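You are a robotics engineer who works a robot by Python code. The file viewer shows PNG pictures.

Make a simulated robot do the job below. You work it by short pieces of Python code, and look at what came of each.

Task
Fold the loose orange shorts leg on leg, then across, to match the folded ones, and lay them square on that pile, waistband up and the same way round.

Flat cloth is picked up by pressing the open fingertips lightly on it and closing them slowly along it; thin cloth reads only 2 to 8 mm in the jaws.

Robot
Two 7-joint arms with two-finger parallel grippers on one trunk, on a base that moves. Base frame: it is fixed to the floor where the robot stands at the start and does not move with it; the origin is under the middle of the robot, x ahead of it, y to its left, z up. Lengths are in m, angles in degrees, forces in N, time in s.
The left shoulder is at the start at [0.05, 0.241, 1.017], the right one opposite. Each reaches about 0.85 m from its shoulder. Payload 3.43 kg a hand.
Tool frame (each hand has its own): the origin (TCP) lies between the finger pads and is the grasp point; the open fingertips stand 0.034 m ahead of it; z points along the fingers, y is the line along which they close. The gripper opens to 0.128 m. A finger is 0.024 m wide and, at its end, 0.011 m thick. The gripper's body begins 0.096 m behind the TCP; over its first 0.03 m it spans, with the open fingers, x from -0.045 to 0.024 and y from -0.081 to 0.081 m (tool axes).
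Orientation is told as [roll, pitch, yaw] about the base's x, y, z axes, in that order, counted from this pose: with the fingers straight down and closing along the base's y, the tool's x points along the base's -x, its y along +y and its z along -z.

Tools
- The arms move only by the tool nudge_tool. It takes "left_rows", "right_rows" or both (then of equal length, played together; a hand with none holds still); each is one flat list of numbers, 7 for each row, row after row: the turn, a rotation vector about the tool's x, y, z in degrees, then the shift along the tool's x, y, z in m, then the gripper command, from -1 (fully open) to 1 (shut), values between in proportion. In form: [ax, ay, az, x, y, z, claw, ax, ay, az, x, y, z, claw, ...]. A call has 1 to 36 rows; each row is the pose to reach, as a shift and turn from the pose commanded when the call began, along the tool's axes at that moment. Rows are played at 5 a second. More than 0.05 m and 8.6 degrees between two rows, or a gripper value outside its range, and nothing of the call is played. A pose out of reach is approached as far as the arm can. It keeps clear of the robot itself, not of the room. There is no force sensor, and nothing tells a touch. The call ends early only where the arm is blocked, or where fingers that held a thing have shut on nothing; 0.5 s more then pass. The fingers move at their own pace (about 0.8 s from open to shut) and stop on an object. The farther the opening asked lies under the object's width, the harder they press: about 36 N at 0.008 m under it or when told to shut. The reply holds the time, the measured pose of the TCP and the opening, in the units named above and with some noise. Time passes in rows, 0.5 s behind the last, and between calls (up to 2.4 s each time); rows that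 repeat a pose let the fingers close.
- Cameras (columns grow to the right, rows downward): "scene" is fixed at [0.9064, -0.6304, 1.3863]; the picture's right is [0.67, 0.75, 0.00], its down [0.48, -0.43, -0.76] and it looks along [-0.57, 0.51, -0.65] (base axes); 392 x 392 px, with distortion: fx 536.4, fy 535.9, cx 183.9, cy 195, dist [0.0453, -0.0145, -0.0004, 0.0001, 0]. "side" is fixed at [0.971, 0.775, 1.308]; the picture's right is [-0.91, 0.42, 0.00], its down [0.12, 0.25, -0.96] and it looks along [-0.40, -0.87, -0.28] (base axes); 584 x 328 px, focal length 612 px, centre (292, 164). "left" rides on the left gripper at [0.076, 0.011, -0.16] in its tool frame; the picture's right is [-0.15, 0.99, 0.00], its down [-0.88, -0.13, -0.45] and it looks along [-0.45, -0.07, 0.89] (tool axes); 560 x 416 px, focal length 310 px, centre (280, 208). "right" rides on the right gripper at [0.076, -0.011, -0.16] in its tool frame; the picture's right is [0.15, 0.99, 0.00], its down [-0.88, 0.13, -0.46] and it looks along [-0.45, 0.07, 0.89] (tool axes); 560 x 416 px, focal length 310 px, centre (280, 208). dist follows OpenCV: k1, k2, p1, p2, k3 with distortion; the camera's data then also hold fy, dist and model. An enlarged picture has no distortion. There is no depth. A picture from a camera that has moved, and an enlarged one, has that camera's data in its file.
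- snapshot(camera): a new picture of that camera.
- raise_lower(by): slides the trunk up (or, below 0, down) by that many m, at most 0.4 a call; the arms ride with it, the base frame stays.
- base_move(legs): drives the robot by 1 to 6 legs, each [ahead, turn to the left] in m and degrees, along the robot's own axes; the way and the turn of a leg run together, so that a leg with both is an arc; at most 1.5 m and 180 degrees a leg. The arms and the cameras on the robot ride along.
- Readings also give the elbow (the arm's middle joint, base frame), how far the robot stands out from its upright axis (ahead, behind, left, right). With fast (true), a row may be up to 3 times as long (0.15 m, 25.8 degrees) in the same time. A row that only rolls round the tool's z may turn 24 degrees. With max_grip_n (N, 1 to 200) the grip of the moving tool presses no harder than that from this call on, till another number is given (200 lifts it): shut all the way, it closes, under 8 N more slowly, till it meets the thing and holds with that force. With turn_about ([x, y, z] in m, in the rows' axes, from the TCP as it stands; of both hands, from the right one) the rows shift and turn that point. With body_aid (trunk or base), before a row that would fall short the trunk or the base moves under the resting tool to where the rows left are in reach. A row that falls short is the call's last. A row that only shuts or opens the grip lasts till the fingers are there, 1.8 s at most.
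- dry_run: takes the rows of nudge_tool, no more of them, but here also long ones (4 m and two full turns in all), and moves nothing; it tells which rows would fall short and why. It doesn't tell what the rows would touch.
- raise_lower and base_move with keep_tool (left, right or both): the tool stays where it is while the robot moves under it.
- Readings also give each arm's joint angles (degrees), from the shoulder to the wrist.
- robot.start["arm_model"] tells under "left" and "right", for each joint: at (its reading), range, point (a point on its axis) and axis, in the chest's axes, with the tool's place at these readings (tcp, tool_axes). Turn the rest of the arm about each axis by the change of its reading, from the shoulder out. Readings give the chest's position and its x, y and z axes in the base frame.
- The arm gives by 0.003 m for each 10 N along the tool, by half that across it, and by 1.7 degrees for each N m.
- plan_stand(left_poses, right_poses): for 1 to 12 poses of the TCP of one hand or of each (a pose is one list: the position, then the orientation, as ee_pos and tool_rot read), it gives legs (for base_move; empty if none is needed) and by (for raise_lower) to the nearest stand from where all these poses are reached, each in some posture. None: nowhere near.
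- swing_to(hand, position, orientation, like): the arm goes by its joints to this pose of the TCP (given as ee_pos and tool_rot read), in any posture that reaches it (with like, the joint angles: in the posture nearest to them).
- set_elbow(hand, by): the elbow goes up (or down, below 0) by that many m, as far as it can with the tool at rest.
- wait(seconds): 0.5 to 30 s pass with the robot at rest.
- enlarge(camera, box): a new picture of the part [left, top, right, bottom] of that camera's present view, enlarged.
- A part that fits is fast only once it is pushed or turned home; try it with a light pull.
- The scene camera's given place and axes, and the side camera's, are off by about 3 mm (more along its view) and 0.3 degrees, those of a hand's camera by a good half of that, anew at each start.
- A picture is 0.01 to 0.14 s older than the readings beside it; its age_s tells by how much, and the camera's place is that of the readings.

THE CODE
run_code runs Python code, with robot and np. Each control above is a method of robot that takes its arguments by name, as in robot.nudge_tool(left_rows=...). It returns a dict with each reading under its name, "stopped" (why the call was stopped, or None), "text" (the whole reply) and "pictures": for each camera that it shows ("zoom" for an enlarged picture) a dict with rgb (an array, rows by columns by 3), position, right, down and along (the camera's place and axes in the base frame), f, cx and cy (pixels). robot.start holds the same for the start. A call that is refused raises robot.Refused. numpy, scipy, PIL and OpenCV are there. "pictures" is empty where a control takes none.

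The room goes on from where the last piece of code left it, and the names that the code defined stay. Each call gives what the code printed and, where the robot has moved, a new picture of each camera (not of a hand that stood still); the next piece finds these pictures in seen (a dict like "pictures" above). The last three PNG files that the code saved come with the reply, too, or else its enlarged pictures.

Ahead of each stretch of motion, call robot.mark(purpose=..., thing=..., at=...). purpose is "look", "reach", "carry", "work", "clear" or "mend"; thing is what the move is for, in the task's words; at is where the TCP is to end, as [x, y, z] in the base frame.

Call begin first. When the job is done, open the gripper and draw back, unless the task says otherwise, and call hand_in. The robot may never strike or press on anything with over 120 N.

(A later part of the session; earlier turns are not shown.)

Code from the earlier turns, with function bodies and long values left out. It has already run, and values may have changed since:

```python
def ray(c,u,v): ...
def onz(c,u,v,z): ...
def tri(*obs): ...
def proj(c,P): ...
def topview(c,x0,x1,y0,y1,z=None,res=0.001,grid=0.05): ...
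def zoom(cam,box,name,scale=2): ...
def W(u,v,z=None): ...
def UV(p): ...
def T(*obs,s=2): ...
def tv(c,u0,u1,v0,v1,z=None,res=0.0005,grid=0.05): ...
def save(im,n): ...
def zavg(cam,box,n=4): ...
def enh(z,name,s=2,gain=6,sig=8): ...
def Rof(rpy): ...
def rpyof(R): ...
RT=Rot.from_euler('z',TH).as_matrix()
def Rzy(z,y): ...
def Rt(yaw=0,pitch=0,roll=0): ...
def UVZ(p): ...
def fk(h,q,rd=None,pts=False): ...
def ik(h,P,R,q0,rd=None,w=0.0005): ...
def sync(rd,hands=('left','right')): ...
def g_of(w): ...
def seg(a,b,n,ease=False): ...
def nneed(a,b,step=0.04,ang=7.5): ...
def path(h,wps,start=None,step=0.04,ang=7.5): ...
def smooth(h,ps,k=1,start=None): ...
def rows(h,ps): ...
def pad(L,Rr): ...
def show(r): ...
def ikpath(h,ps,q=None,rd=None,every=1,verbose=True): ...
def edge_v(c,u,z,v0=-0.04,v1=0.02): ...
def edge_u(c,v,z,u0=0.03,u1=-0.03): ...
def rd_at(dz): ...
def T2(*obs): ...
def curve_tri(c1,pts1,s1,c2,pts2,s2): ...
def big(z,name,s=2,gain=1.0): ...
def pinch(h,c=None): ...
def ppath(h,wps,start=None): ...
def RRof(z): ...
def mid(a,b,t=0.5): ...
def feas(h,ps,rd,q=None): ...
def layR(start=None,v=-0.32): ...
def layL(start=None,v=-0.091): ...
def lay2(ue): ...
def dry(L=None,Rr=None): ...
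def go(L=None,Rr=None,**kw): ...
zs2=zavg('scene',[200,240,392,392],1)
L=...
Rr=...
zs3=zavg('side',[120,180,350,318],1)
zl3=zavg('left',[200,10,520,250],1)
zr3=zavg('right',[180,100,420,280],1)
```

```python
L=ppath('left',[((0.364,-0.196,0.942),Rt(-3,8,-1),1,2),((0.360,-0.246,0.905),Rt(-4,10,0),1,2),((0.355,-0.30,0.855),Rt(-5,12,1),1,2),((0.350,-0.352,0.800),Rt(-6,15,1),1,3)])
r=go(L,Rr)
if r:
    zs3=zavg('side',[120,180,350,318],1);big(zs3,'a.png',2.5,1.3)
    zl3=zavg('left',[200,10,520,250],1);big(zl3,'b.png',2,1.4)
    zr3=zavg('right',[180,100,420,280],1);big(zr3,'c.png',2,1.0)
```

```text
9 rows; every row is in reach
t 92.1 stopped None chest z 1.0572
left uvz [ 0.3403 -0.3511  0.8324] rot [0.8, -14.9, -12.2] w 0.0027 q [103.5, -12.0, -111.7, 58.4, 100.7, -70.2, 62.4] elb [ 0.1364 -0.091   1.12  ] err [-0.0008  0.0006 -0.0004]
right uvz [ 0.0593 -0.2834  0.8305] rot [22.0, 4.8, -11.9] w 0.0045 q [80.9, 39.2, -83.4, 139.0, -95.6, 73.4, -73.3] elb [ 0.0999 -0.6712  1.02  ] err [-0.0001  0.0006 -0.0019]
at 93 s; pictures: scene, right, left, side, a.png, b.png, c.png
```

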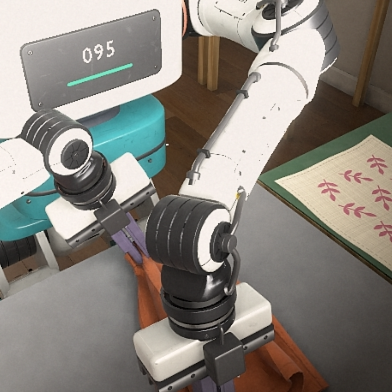

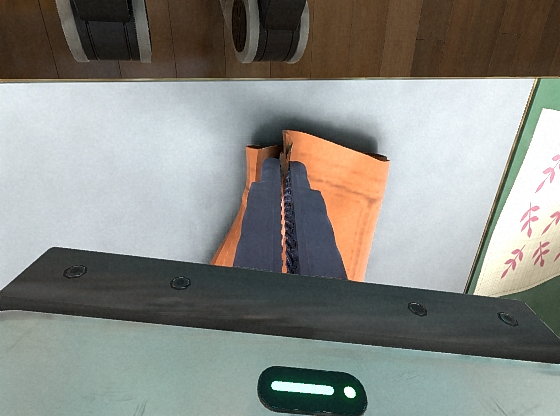

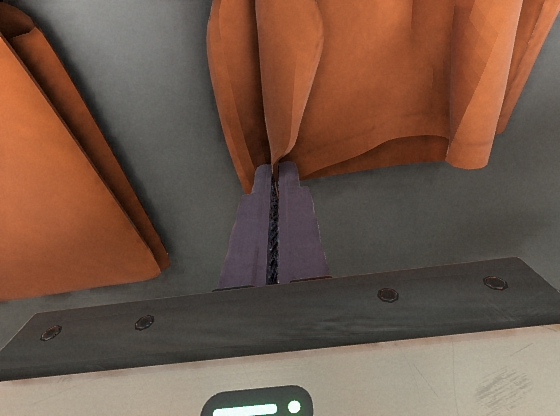

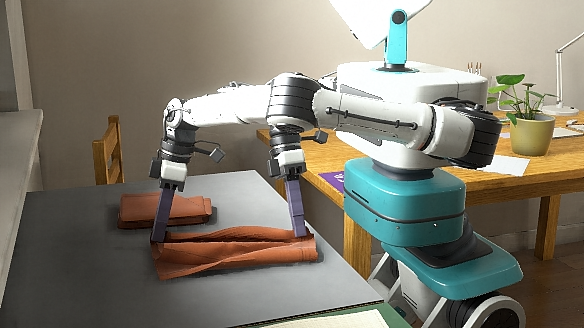

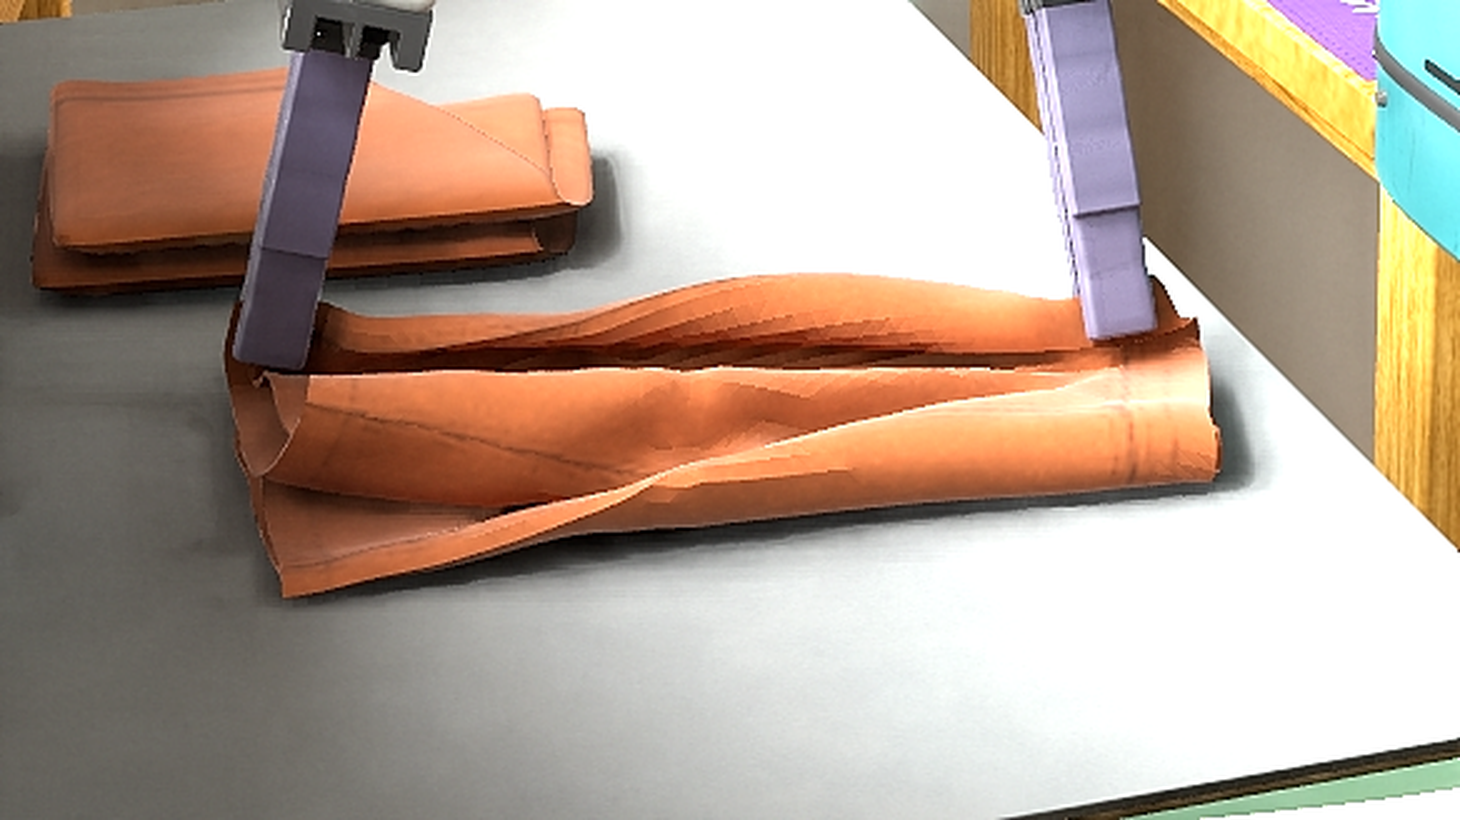

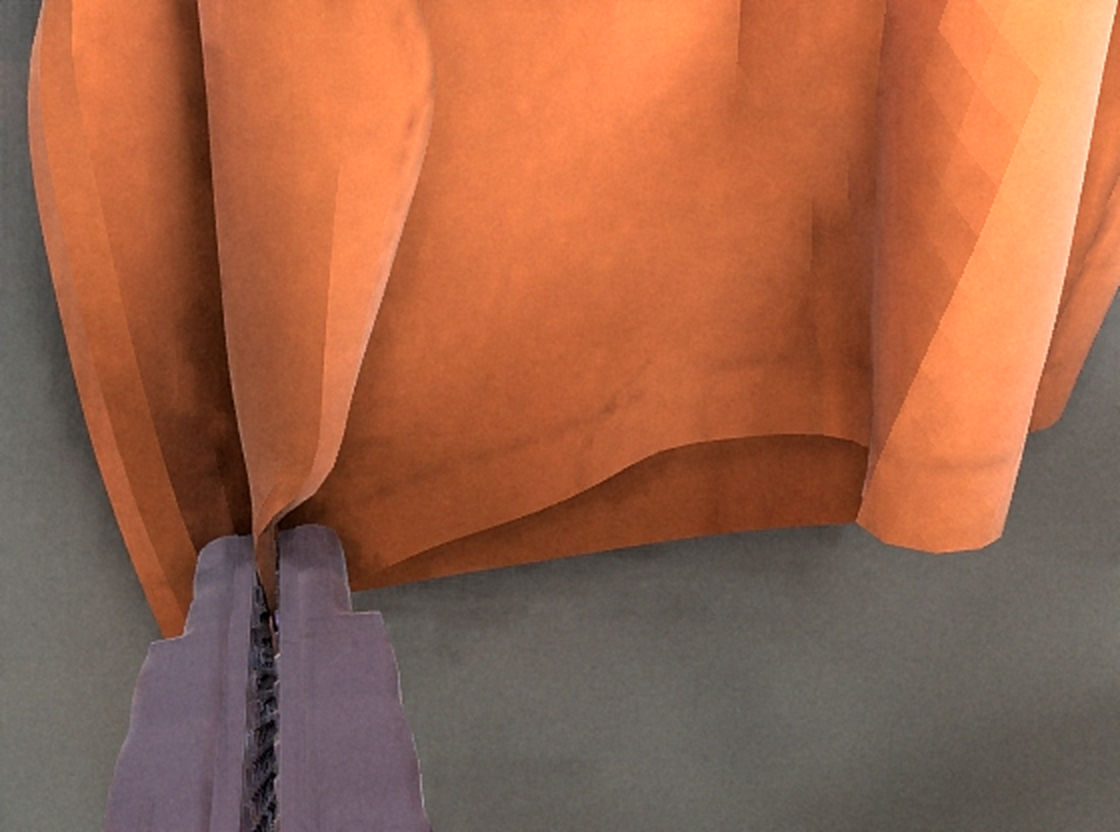

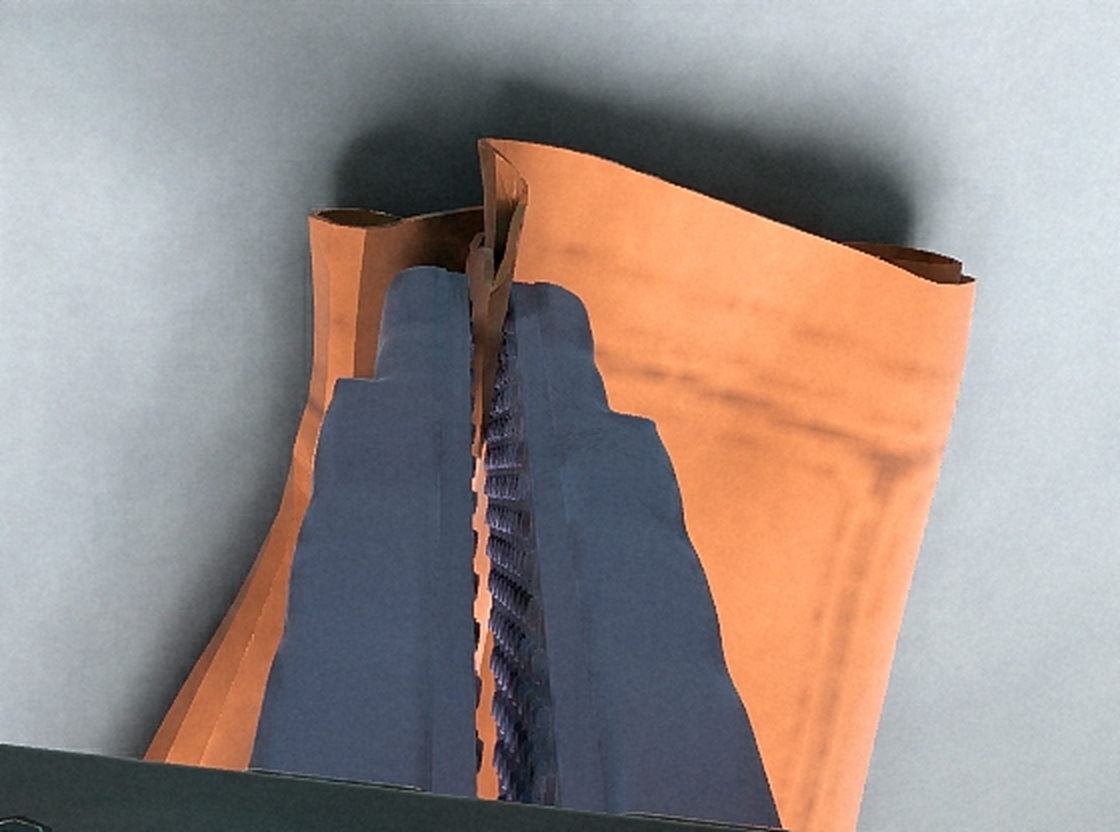

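```python
print('ridge top',T2((zl3,930,548,2),(zs3,272,376,2.5)))
robot.mark(purpose='clear',thing='loose orange shorts, folded leg on leg',at=list(W(0.33,-0.26,0.90)))
L=ppath('left',[((0.350,-0.366,0.801),Rt(-6,15,-3),g_of(0.026),2),((0.350,-0.388,0.802),Rt(-6,15,-9),g_of(0.032),2),((0.348,-0.385,0.85),Rt(-6,14,-9),g_of(0.04),2),((0.342,-0.26,0.872),Rt(-4,4,0),g_of(0.055),4)])
Rr=ppath('right',[((0.058,-0.285,0.802),Rt(-6,-6,18),g_of(0.026),2),((0.058,-0.303,0.803),Rt(-6,-7,13),g_of(0.032),2),((0.062,-0.312,0.85),Rt(-12,-7,10),g_of(0.04),2),((0.075,-0.33,0.90),Rt(-40,-5,0),g_of(0.06),4)])
r=go(L,Rr)
if r:
    zs3=zavg('side',[120,180,350,318],1);big(zs3,'a.png',2.5,1.3)
    zl3=zavg('left',[100,0,420,240],1);big(zl3,'b.png',2,1.4)
    zr3=zavg('right',[220,20,560,280],1);big(zr3,'c.png',2,1.0)
```

```text
ridge top (array([ 0.353 , -0.2493,  0.8341]), [0.0043, 0.0043])
10 rows; every row is in reach
t 95.6 stopped None chest z 1.0581
left uvz [ 0.3397 -0.2592  0.9063] rot [-0.1, -3.9, -10.4] w 0.0548 q [108.8, 1.1, -106.1, 60.5, 111.1, -83.8, 51.3] elb [ 0.1381 -0.0215  1.153 ] err [0.0001 0.0007 0.0004]
right uvz [ 0.0768 -0.3323  0.9324] rot [0.1, 5.0, -46.3] w 0.0605 q [102.2, 32.7, -78.3, 127.4, -67.2, 94.2, -41.7] elb [ 0.1138 -0.6415  1.12  ] err [-0.0005 -0.0004 -0.0015]
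at 96 s; pictures: scene, right, left, side, a.png, b.png, c.png
```

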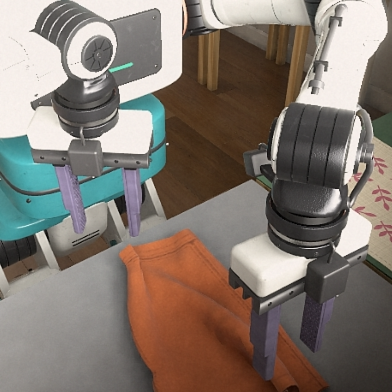

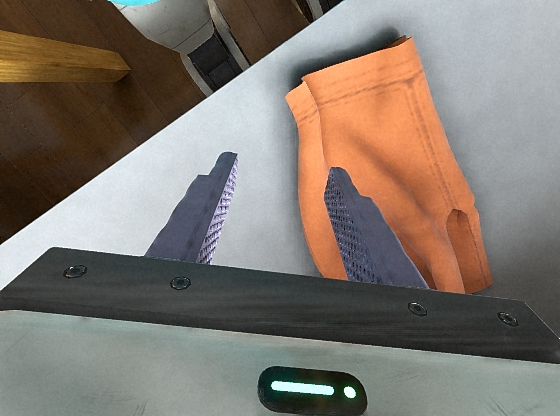

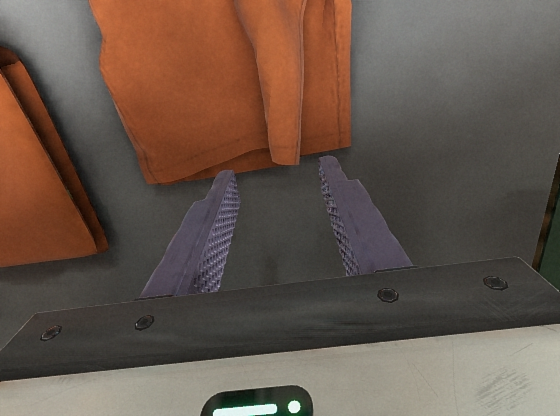

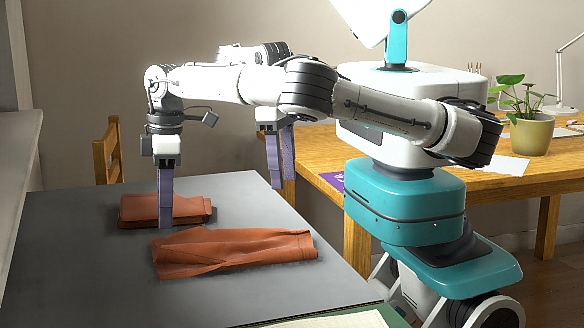

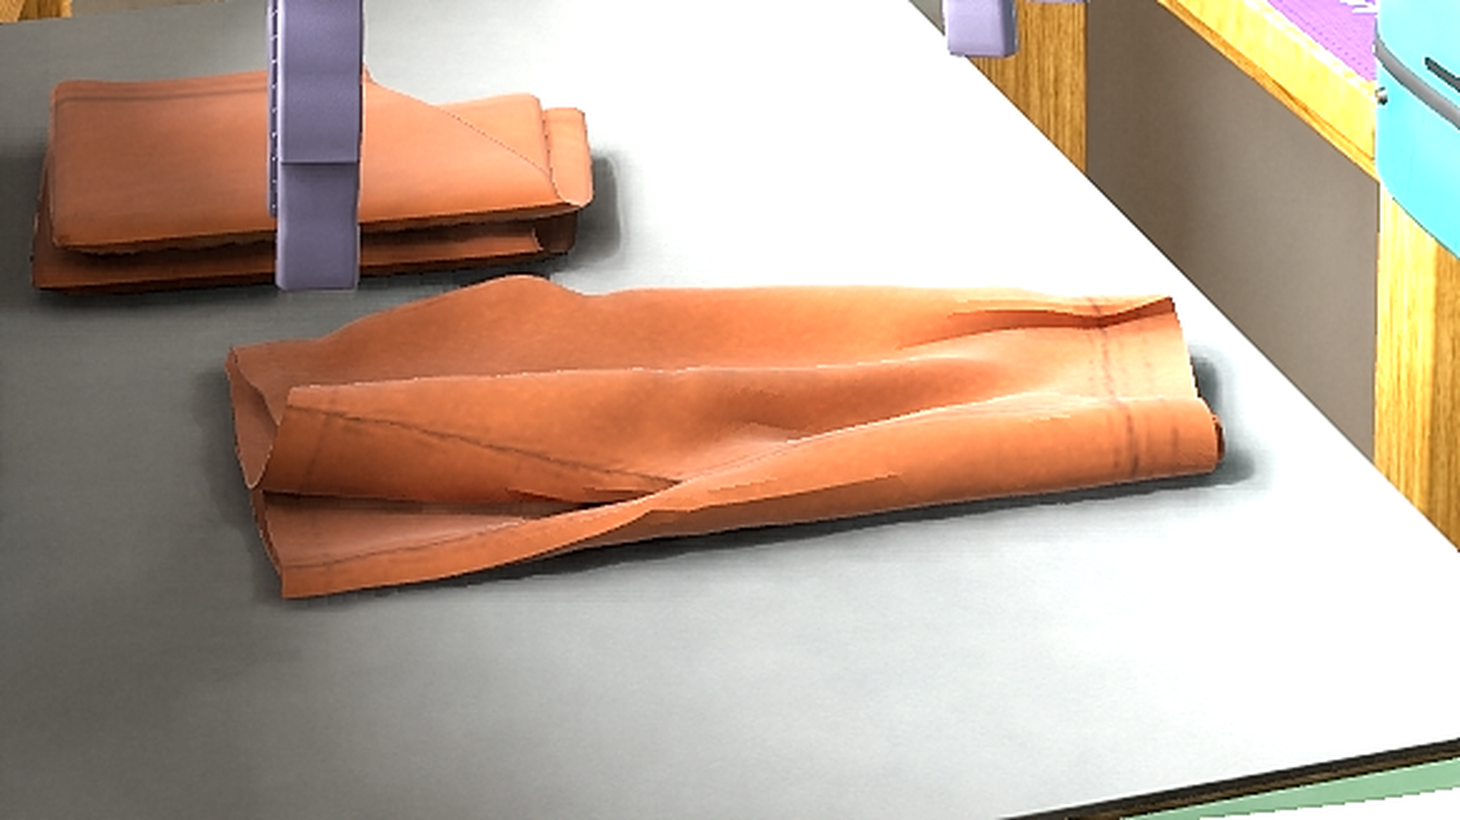

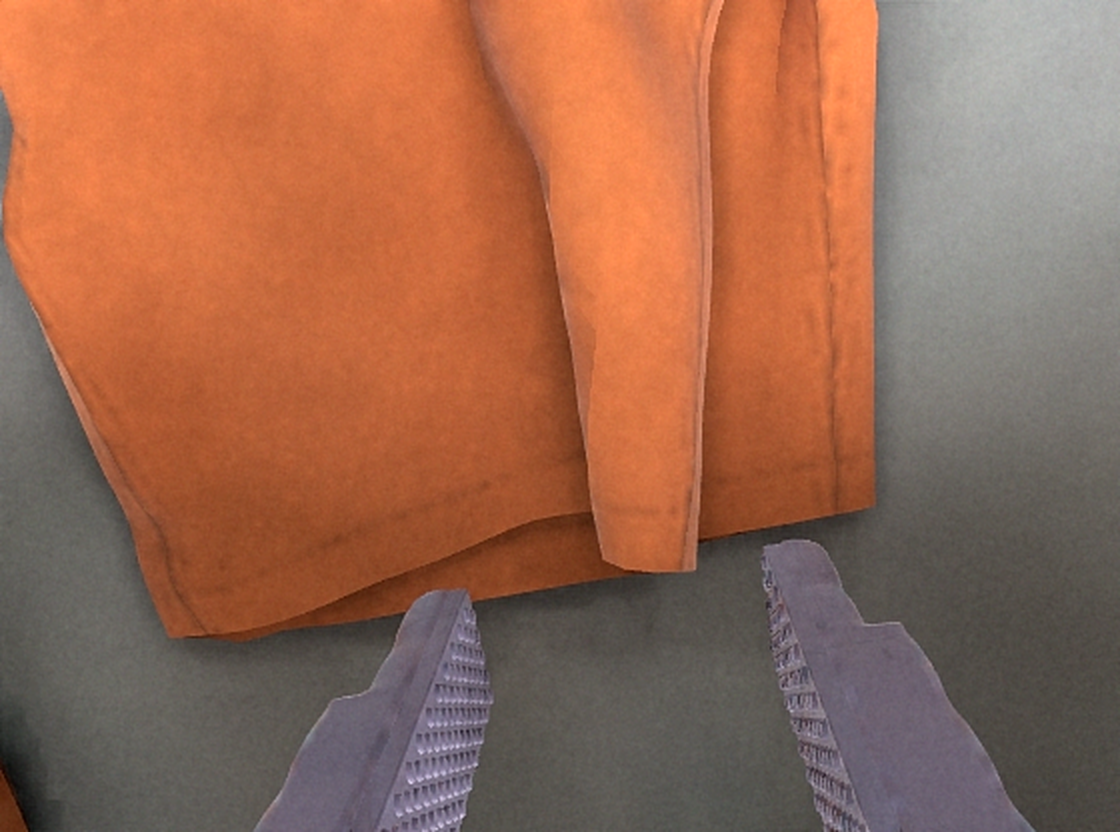

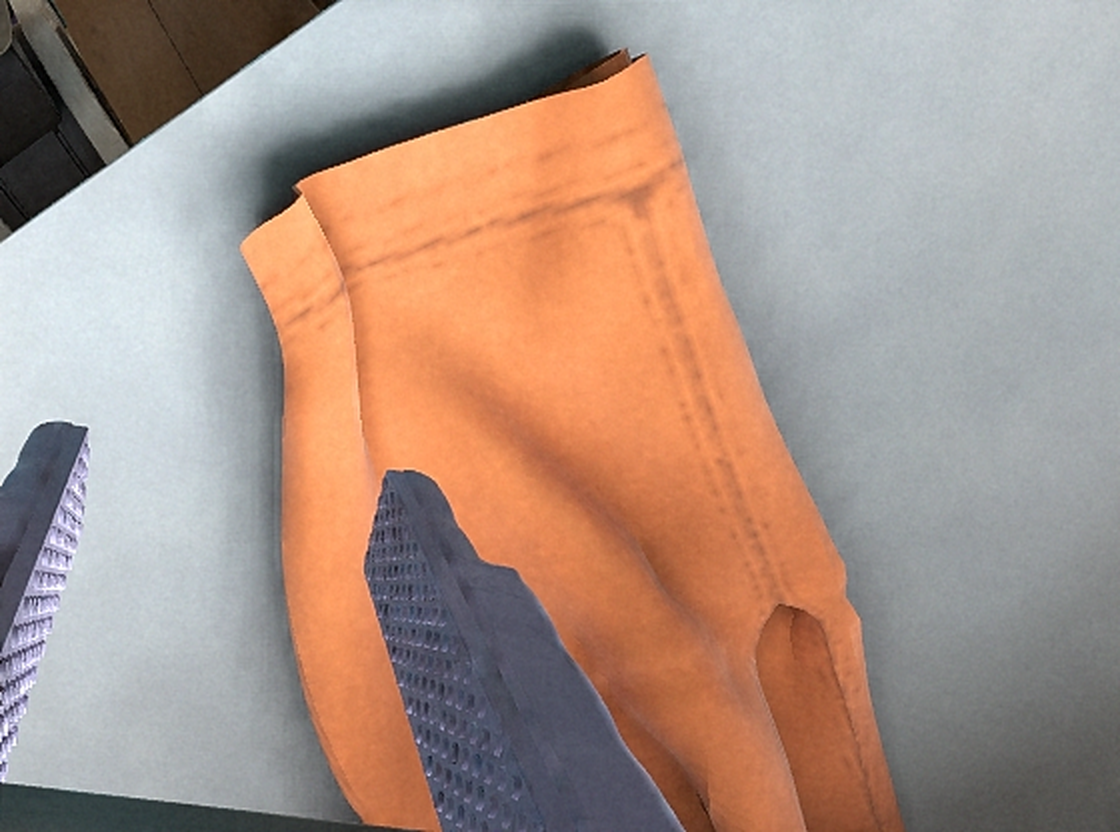

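```python
print(T2((zl3,695,570,2),(zs3,288,405,2.5)),T2((zl3,605,560,2),(zs3,290,388,2.5)))
robot.mark(purpose='mend',thing='inner edge of the upper leg',at=list(W(0.335,-0.20,0.825)))
L=ppath('left',[((0.336,-0.245,0.83),Rt(-3,0,0),g_of(0.046),2),((0.335,-0.245,0.803),Rt(-3),None,2),(None,None,1.0,4),(None,None,None,1),
 ((0.337,-0.232,0.806),Rt(-3,0,-14),1,2),((0.339,-0.218,0.798),Rt(-3,0,-28),1,2)])
r=go(L)
if r:
    zs3=zavg('side',[120,180,350,318],1);big(zs3,'a.png',2.5,1.3)
    zl3=zavg('left',[100,30,420,270],1);big(zl3,'b.png',2,1.4)
```

```text
(array([ 0.3538, -0.2463,  0.8282]), [0.0015, 0.0015]) (array([ 0.3495, -0.2668,  0.8245]), [0.0002, 0.0002])
13 rows; every row is in reach
t 109.0 stopped None chest z 1.0571
left uvz [ 0.3398 -0.202   0.8278] rot [-28.2, 0.2, -9.4] w 0.0032 q [93.4, 26.4, -99.7, 74.1, 117.6, -64.7, 36.9] elb [0.1278 0.1122 1.071 ] err [-0.      0.     -0.0002]
right uvz [ 0.077  -0.3321  0.9324] rot [0.2, 5.0, -46.2] w 0.0605 q [102.3, 32.7, -78.2, 127.3, -67.2, 94.2, -41.9] elb [ 0.1128 -0.6416  1.119 ] err [-0.0003 -0.0002 -0.0015]
at 109 s; pictures: scene, left, side, a.png, b.png
```

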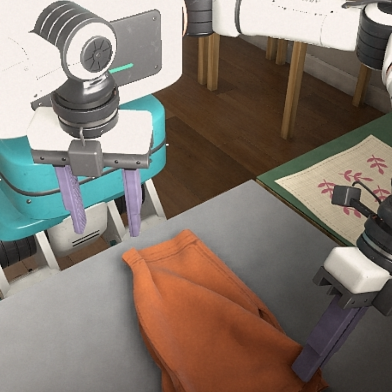

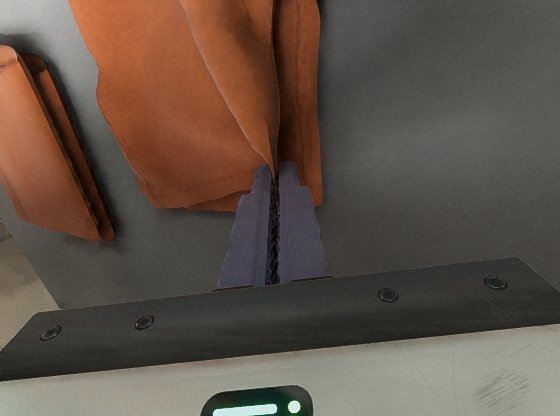

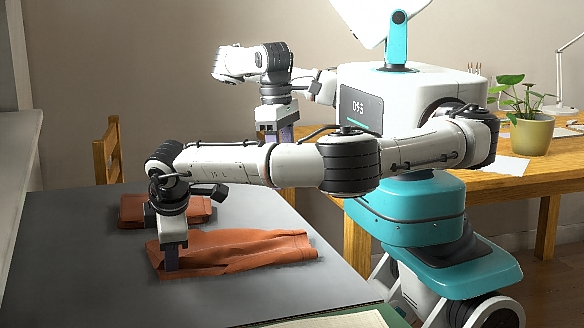

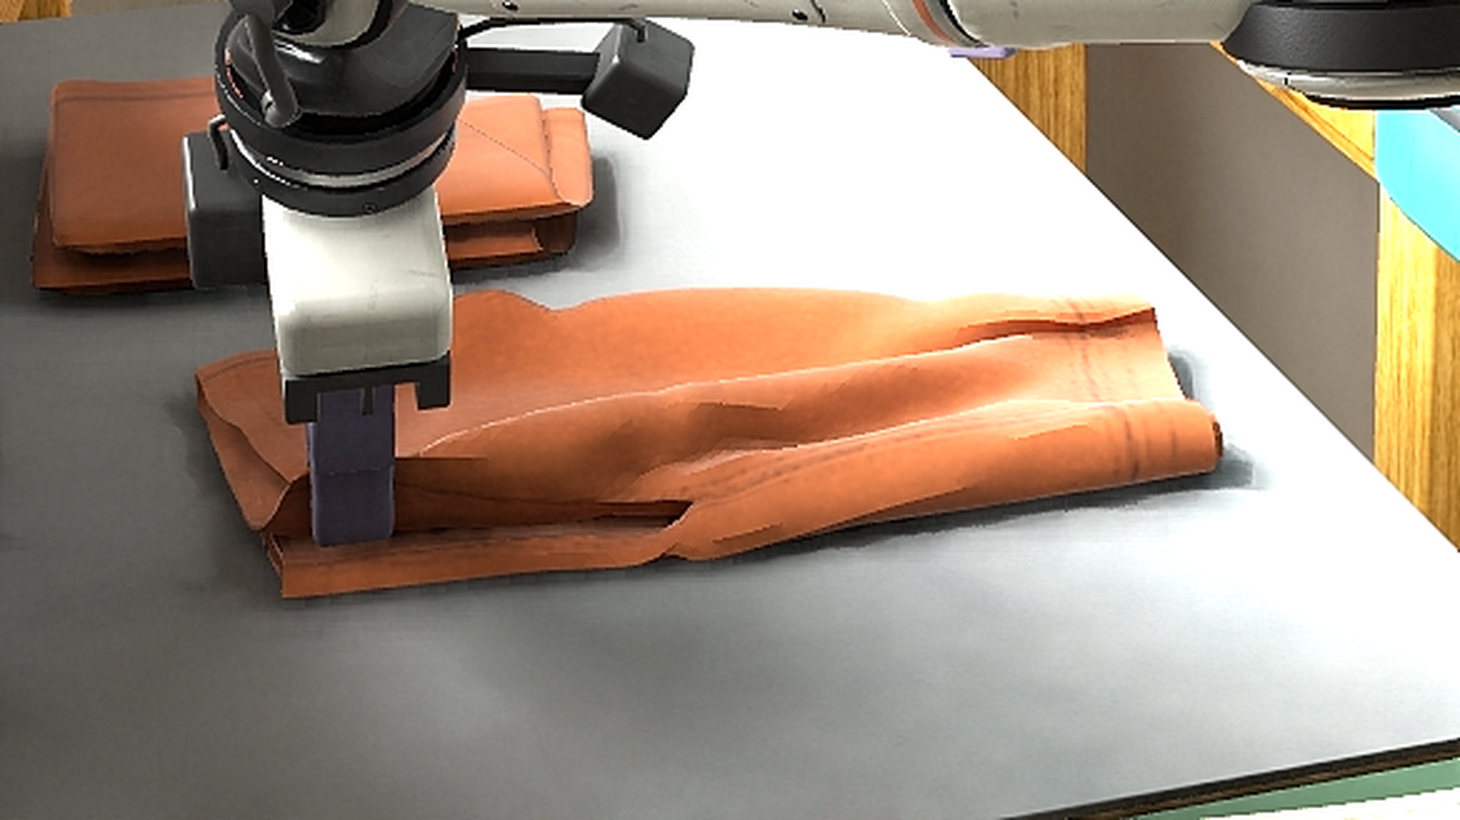

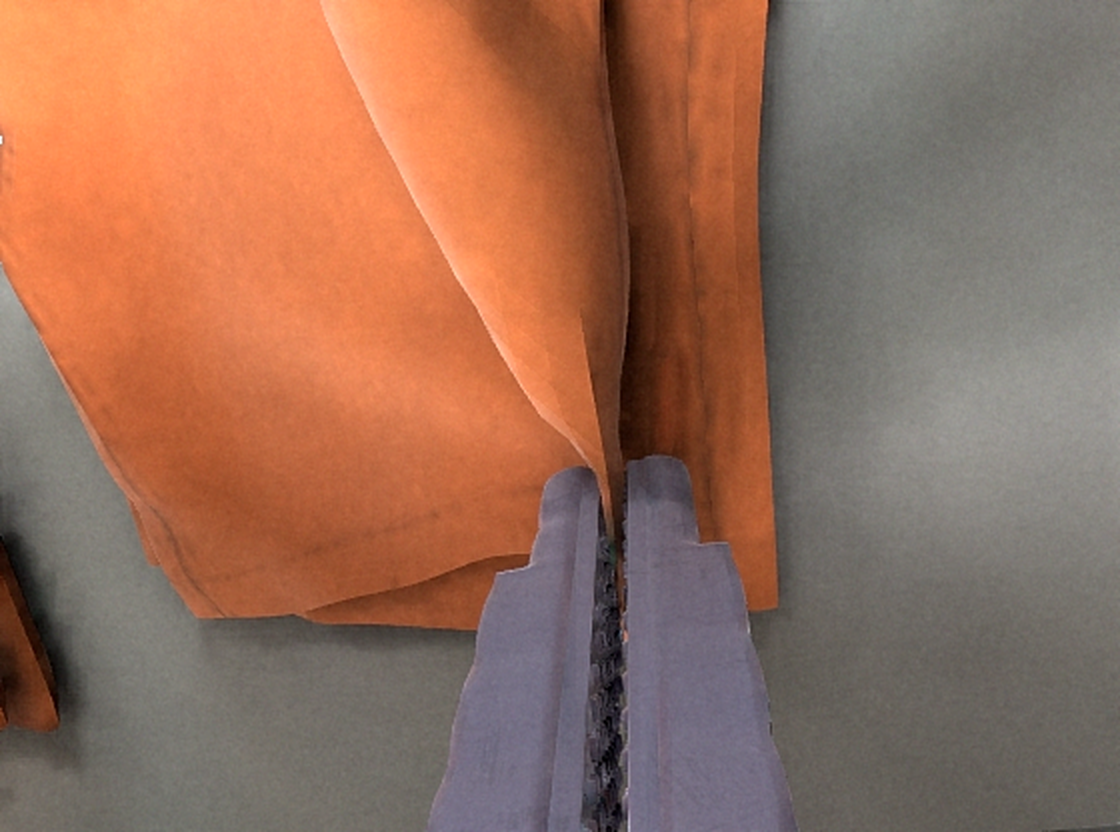

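```python
robot.mark(purpose='clear',thing='loose orange shorts, folded leg on leg',at=list(W(0.2,-0.19,0.99)))
L=ppath('left',[((0.339,-0.204,0.799),Rt(-3,0,-22),g_of(0.024),2),((0.339,-0.180,0.800),Rt(-3,0,-16),g_of(0.03),2),((0.33,-0.172,0.85),Rt(-6,0,-12),g_of(0.05),2),((0.21,-0.185,0.96),Rt(-12,0,0),g_of(0.09),4)])
r=go(L)
if r:
    P7={c:robot.snapshot(camera=c)['pictures'][c] for c in ('left','scene')}
    zs3=zavg('side',[120,180,350,318],1);big(zs3,'a.png',2.5,1.3)
    save(tv(P7['left'],0,0.45,-0.55,-0.05,z=0.795,res=0.0005),'b.png')
    save(tv(P7['scene'],0,0.45,-0.55,-0.05,z=0.795,res=0.0005),'c.png')
```

```text
10 rows; every row is in reach
t 111.6 stopped None chest z 1.0567
left uvz [ 0.2103 -0.184   0.9941] rot [0.2, -0.1, -18.2] w 0.0902 q [122.6, 22.3, -99.1, 95.0, 120.0, -91.5, 57.9] elb [0.0908 0.0912 1.213 ] err [0.0004 0.001  0.0001]
right uvz [ 0.0771 -0.3318  0.9323] rot [0.2, 5.0, -46.2] w 0.0605 q [102.3, 32.7, -78.2, 127.3, -67.1, 94.2, -41.9] elb [ 0.1138 -0.6415  1.119 ] err [-0.0002  0.0001 -0.0016]
at 112 s; pictures: scene, left, side, a.png, b.png, c.png
```

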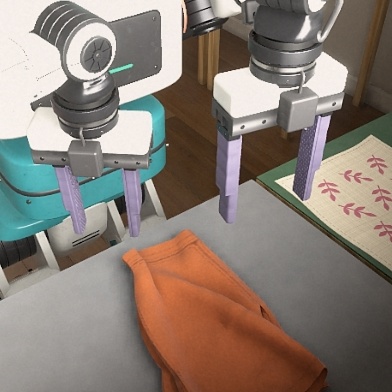

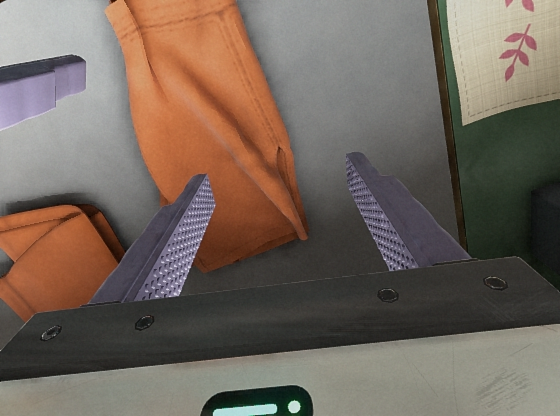

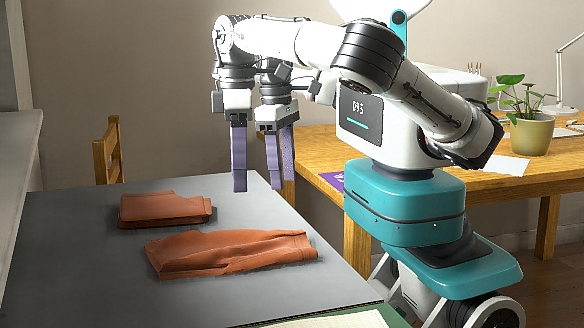

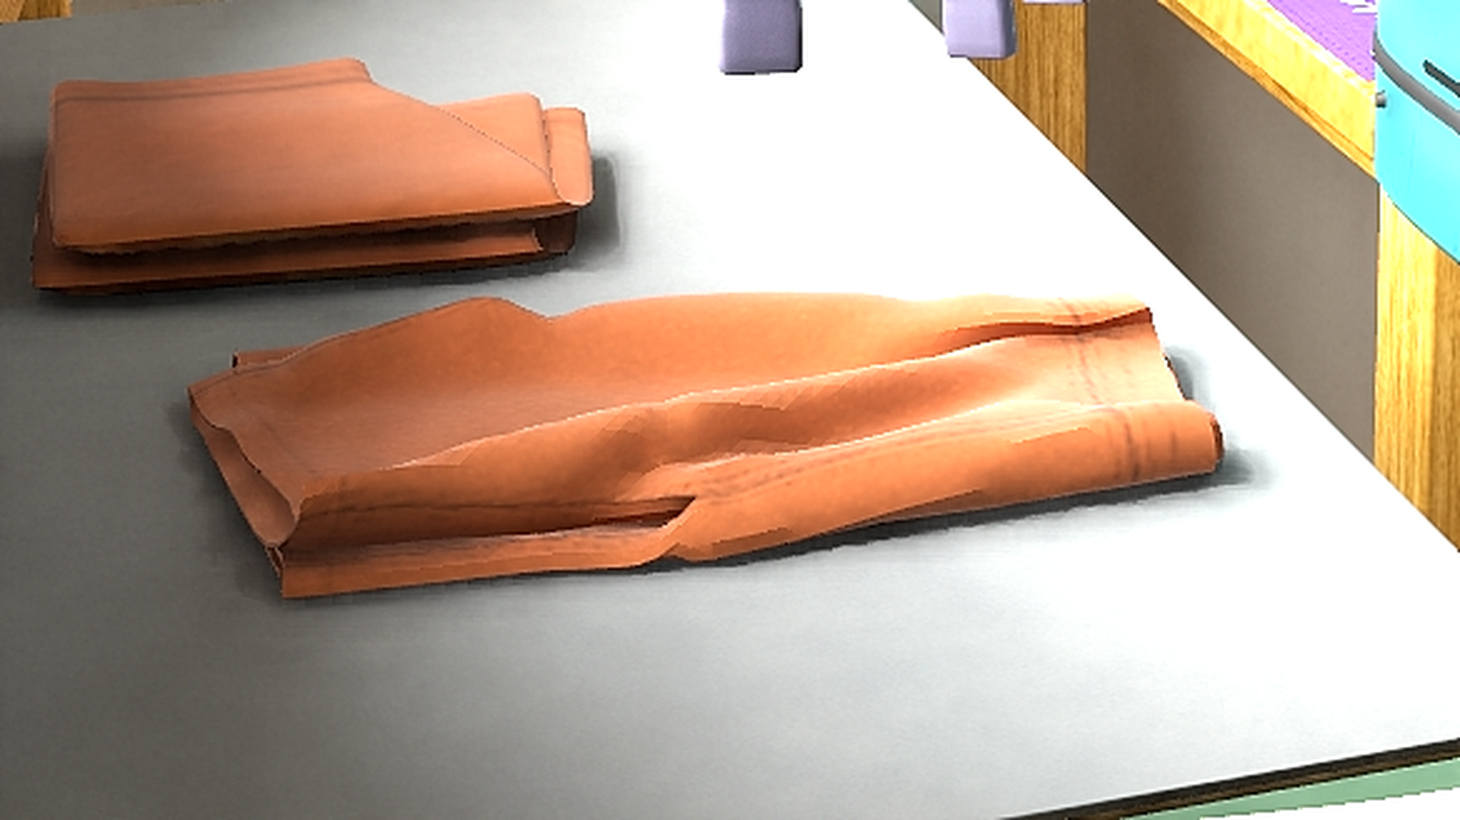

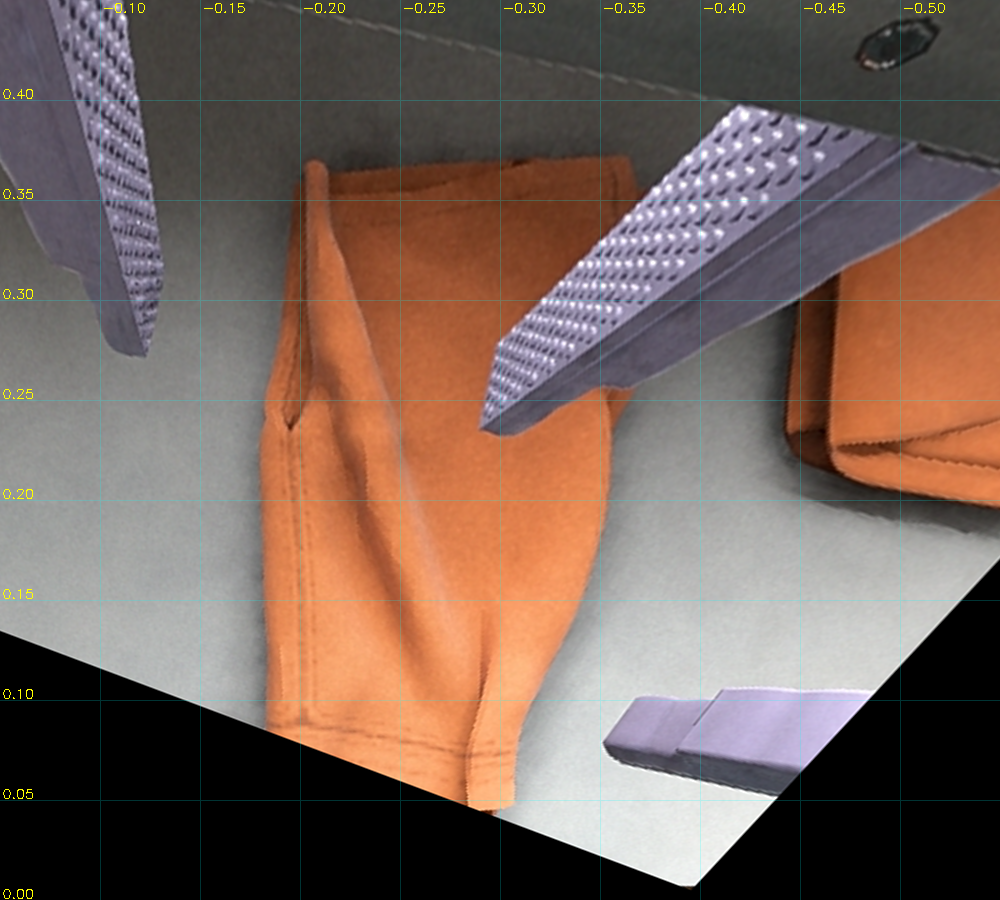

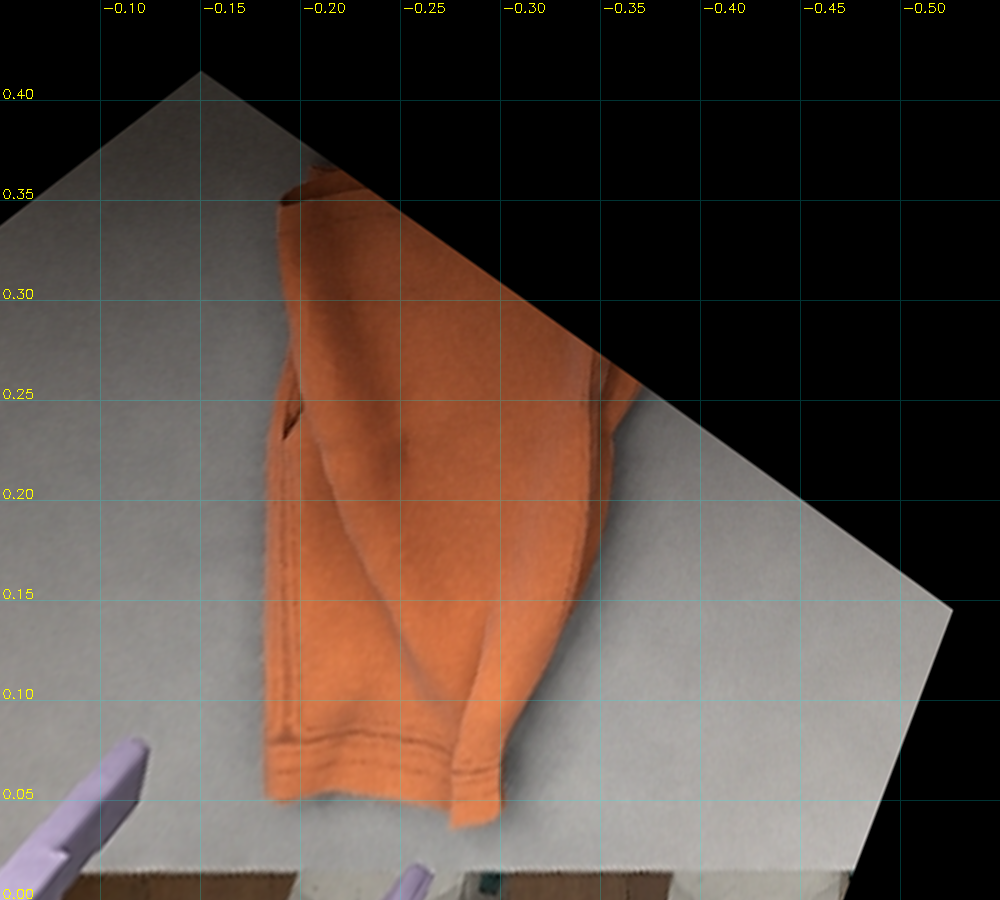

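```python
robot.mark(purpose='reach',thing='waistband of the half-folded shorts',at=list(W(0.056,-0.242,0.87)))
Rr=smooth('right',ppath('right',[((0.062,-0.242,0.838),Rt(-95,0,4),g_of(0.046),8)]))
L=smooth('left',path('left',[((0.24,-0.02,0.98),Rt(-45,0,0),g_of(0.07),8)]))
print(RT.T@Rt(-95,0,4))
r=go(L,Rr)
if r:
    zr3=zavg('right',[180,60,420,240],2);big(zr3,'a.png',2,0.9)
    zsw=zavg('scene',[100,195,220,295],2);big(zsw,'b.png',2.5,1.1)
    zs3=zavg('side',[260,205,350,275],2);big(zs3,'c.png',2,1.0)
```

```text
[[ 0.0872  0.9938  0.0695]
 [ 0.9962 -0.0869 -0.0061]
 [ 0.      0.0698 -0.9976]]
8 rows; every row is in reach
t 114.0 stopped None chest z 1.057
left uvz [ 0.2404 -0.019   0.9802] rot [-0.1, 0.1, -51.1] w 0.0692 q [117.6, 46.3, -97.8, 98.3, 110.8, -99.4, 6.9] elb [0.0439 0.2008 1.161 ] err [0.0005 0.001  0.0002]
right uvz [ 0.0595 -0.2407  0.8702] rot [4.0, 0.0, -101.2] w 0.0455 q [107.3, 9.1, -92.6, 123.5, -79.1, 82.8, 29.0] elb [ 0.143  -0.5197  1.148 ] err [-0.      0.0011 -0.0017]
at 114 s; pictures: scene, right, left, side, a.png, b.png, c.png
```

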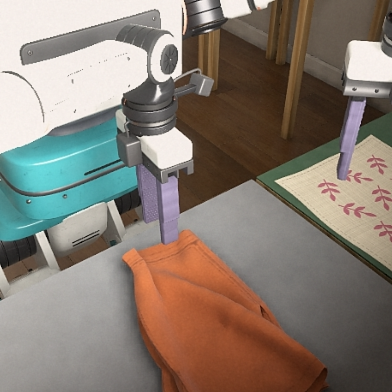

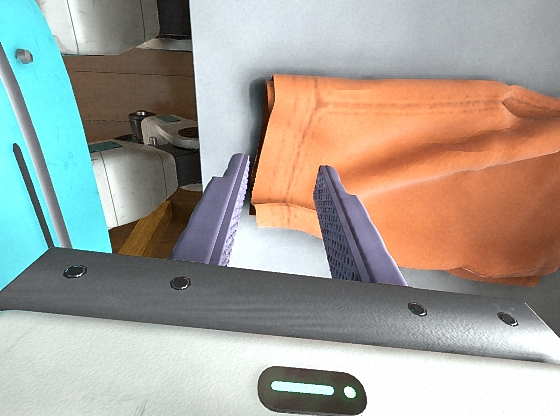

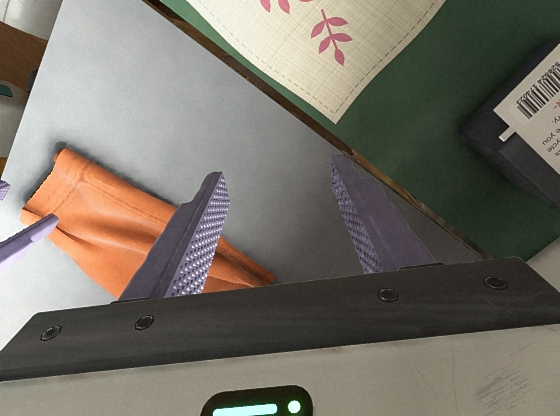

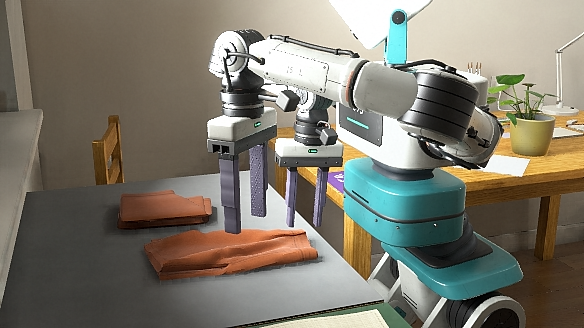

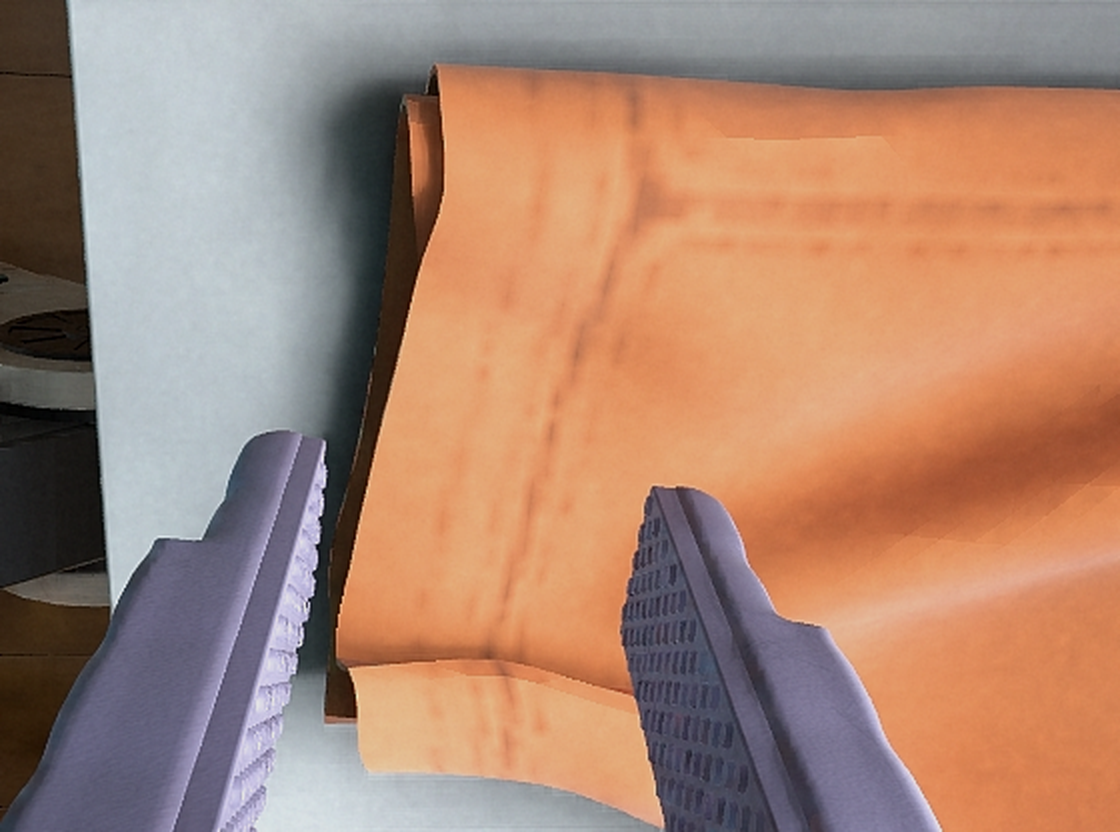

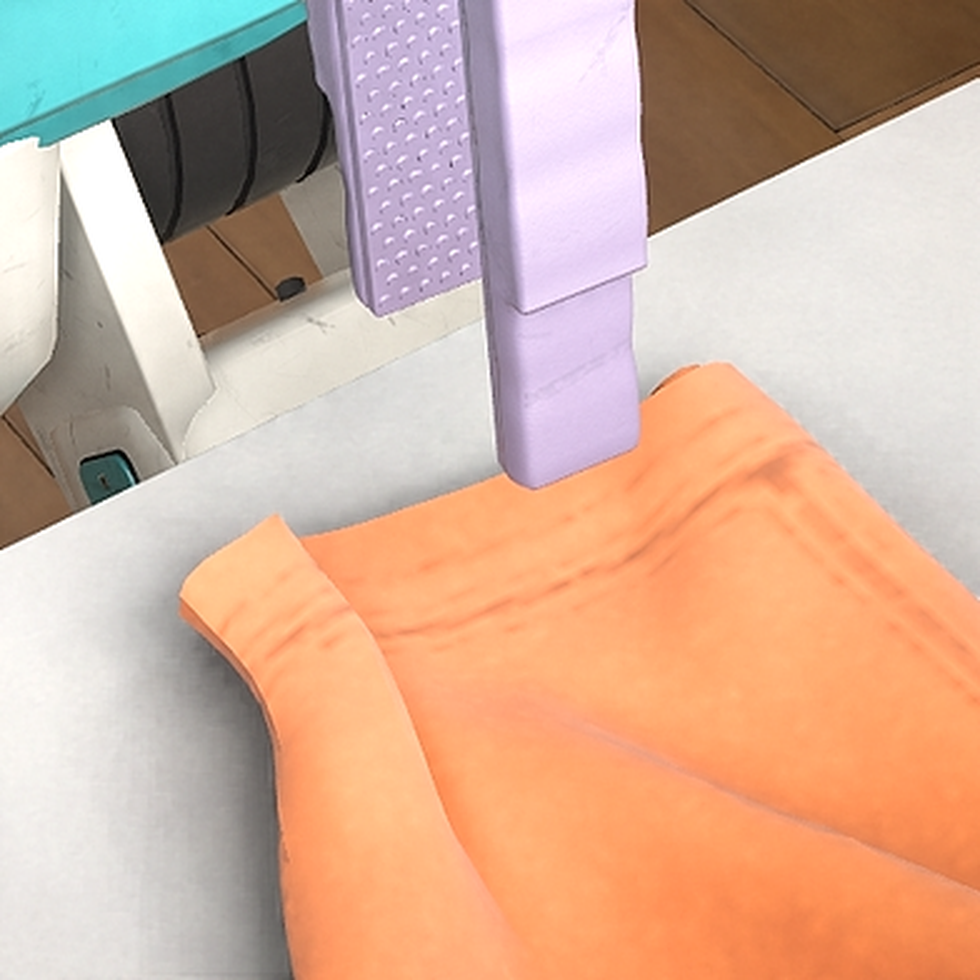

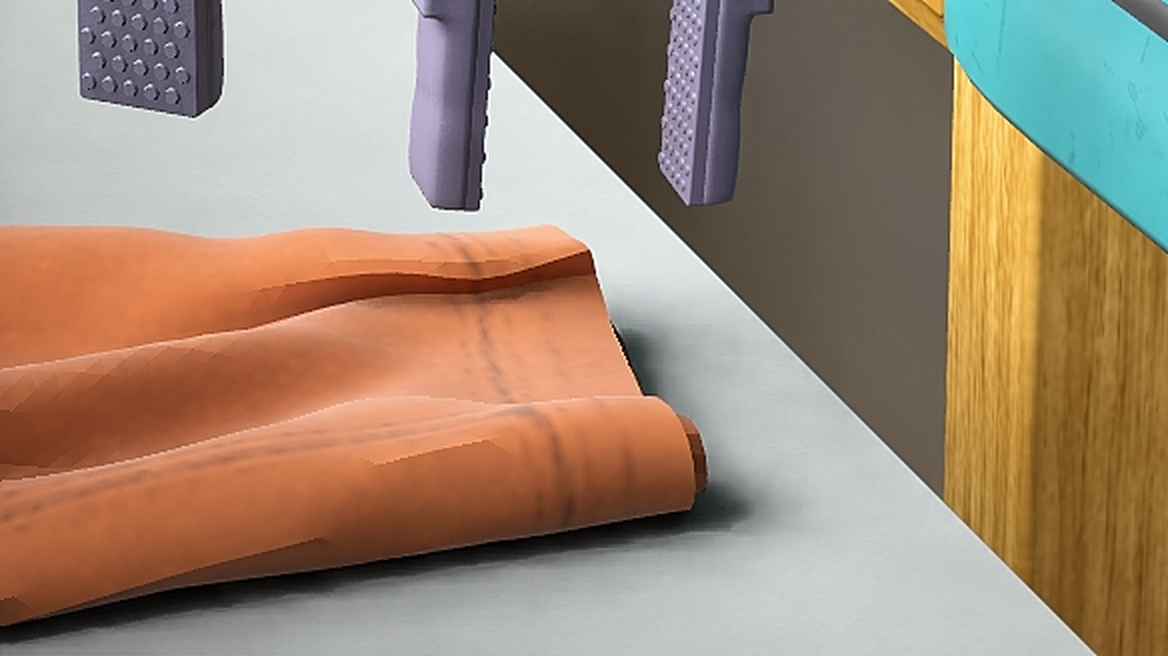

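```python
for z in (0.784,0.795):
    print(z,[UVZ(onz(zr3,u/2,v/2,z)) for u,v in [(400,105),(378,330),(355,470),(335,540),(326,720)]])
    print('  top',[UVZ(onz(zr3,u/2,v/2,z)) for u,v in [(438,68),(400,360),(365,520),(338,650)]])
print(T2((zr3,352,668,2),(zsw,277,515,2.5),(zs3,590,252,2)))
print(T2((zr3,365,772,2),(zsw,182,595,2.5),(zs3,553,227,2)))
print(T2((zr3,440,68,2),(zs3,690,440,2)))
curve_tri(zr3,[(400,360),(365,520)],2,zsw,[(305,535),(400,510),(500,478),(640,400),(700,365)],2.5)
```

```text
0.784 [array([ 0.0515, -0.1867,  0.784 ]), array([ 0.049 , -0.2225,  0.784 ]), array([ 0.0456, -0.2476,  0.784 ]), array([ 0.0422, -0.261 ,  0.784 ]), array([ 0.041 , -0.2985,  0.784 ])]
  top [array([ 0.0572, -0.181 ,  0.784 ]), array([ 0.0529, -0.2275,  0.784 ]), array([ 0.0476, -0.257 ,  0.784 ]), array([ 0.0431, -0.2833,  0.784 ])]
0.795 [array([ 0.0511, -0.1856,  0.795 ]), array([ 0.0487, -0.2199,  0.795 ]), array([ 0.0455, -0.2438,  0.795 ]), array([ 0.0423, -0.2566,  0.795 ]), array([ 0.0411, -0.2924,  0.795 ])]
  top [array([ 0.0566, -0.1802,  0.795 ]), array([ 0.0525, -0.2246,  0.795 ]), array([ 0.0474, -0.2528,  0.795 ]), array([ 0.0431, -0.2779,  0.795 ])]
(array([ 0.0457, -0.2781,  0.8056]), [0.0018, 0.0015, 0.0019])
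(array([ 0.0481, -0.3009,  0.8023]), [0.0015, 0.0026, 0.0033])
(array([ 0.0574, -0.1799,  0.805 ]), [0.0011, 0.0011])
(400, 360) [ 0.0525 -0.2251  0.7936] [0.0001, 0.0001] 541 455
(365, 520) [ 0.0474 -0.254   0.7918] [0.0, 0.0] 399 510
at 114 s; pictures: none, as the robot has not moved
```

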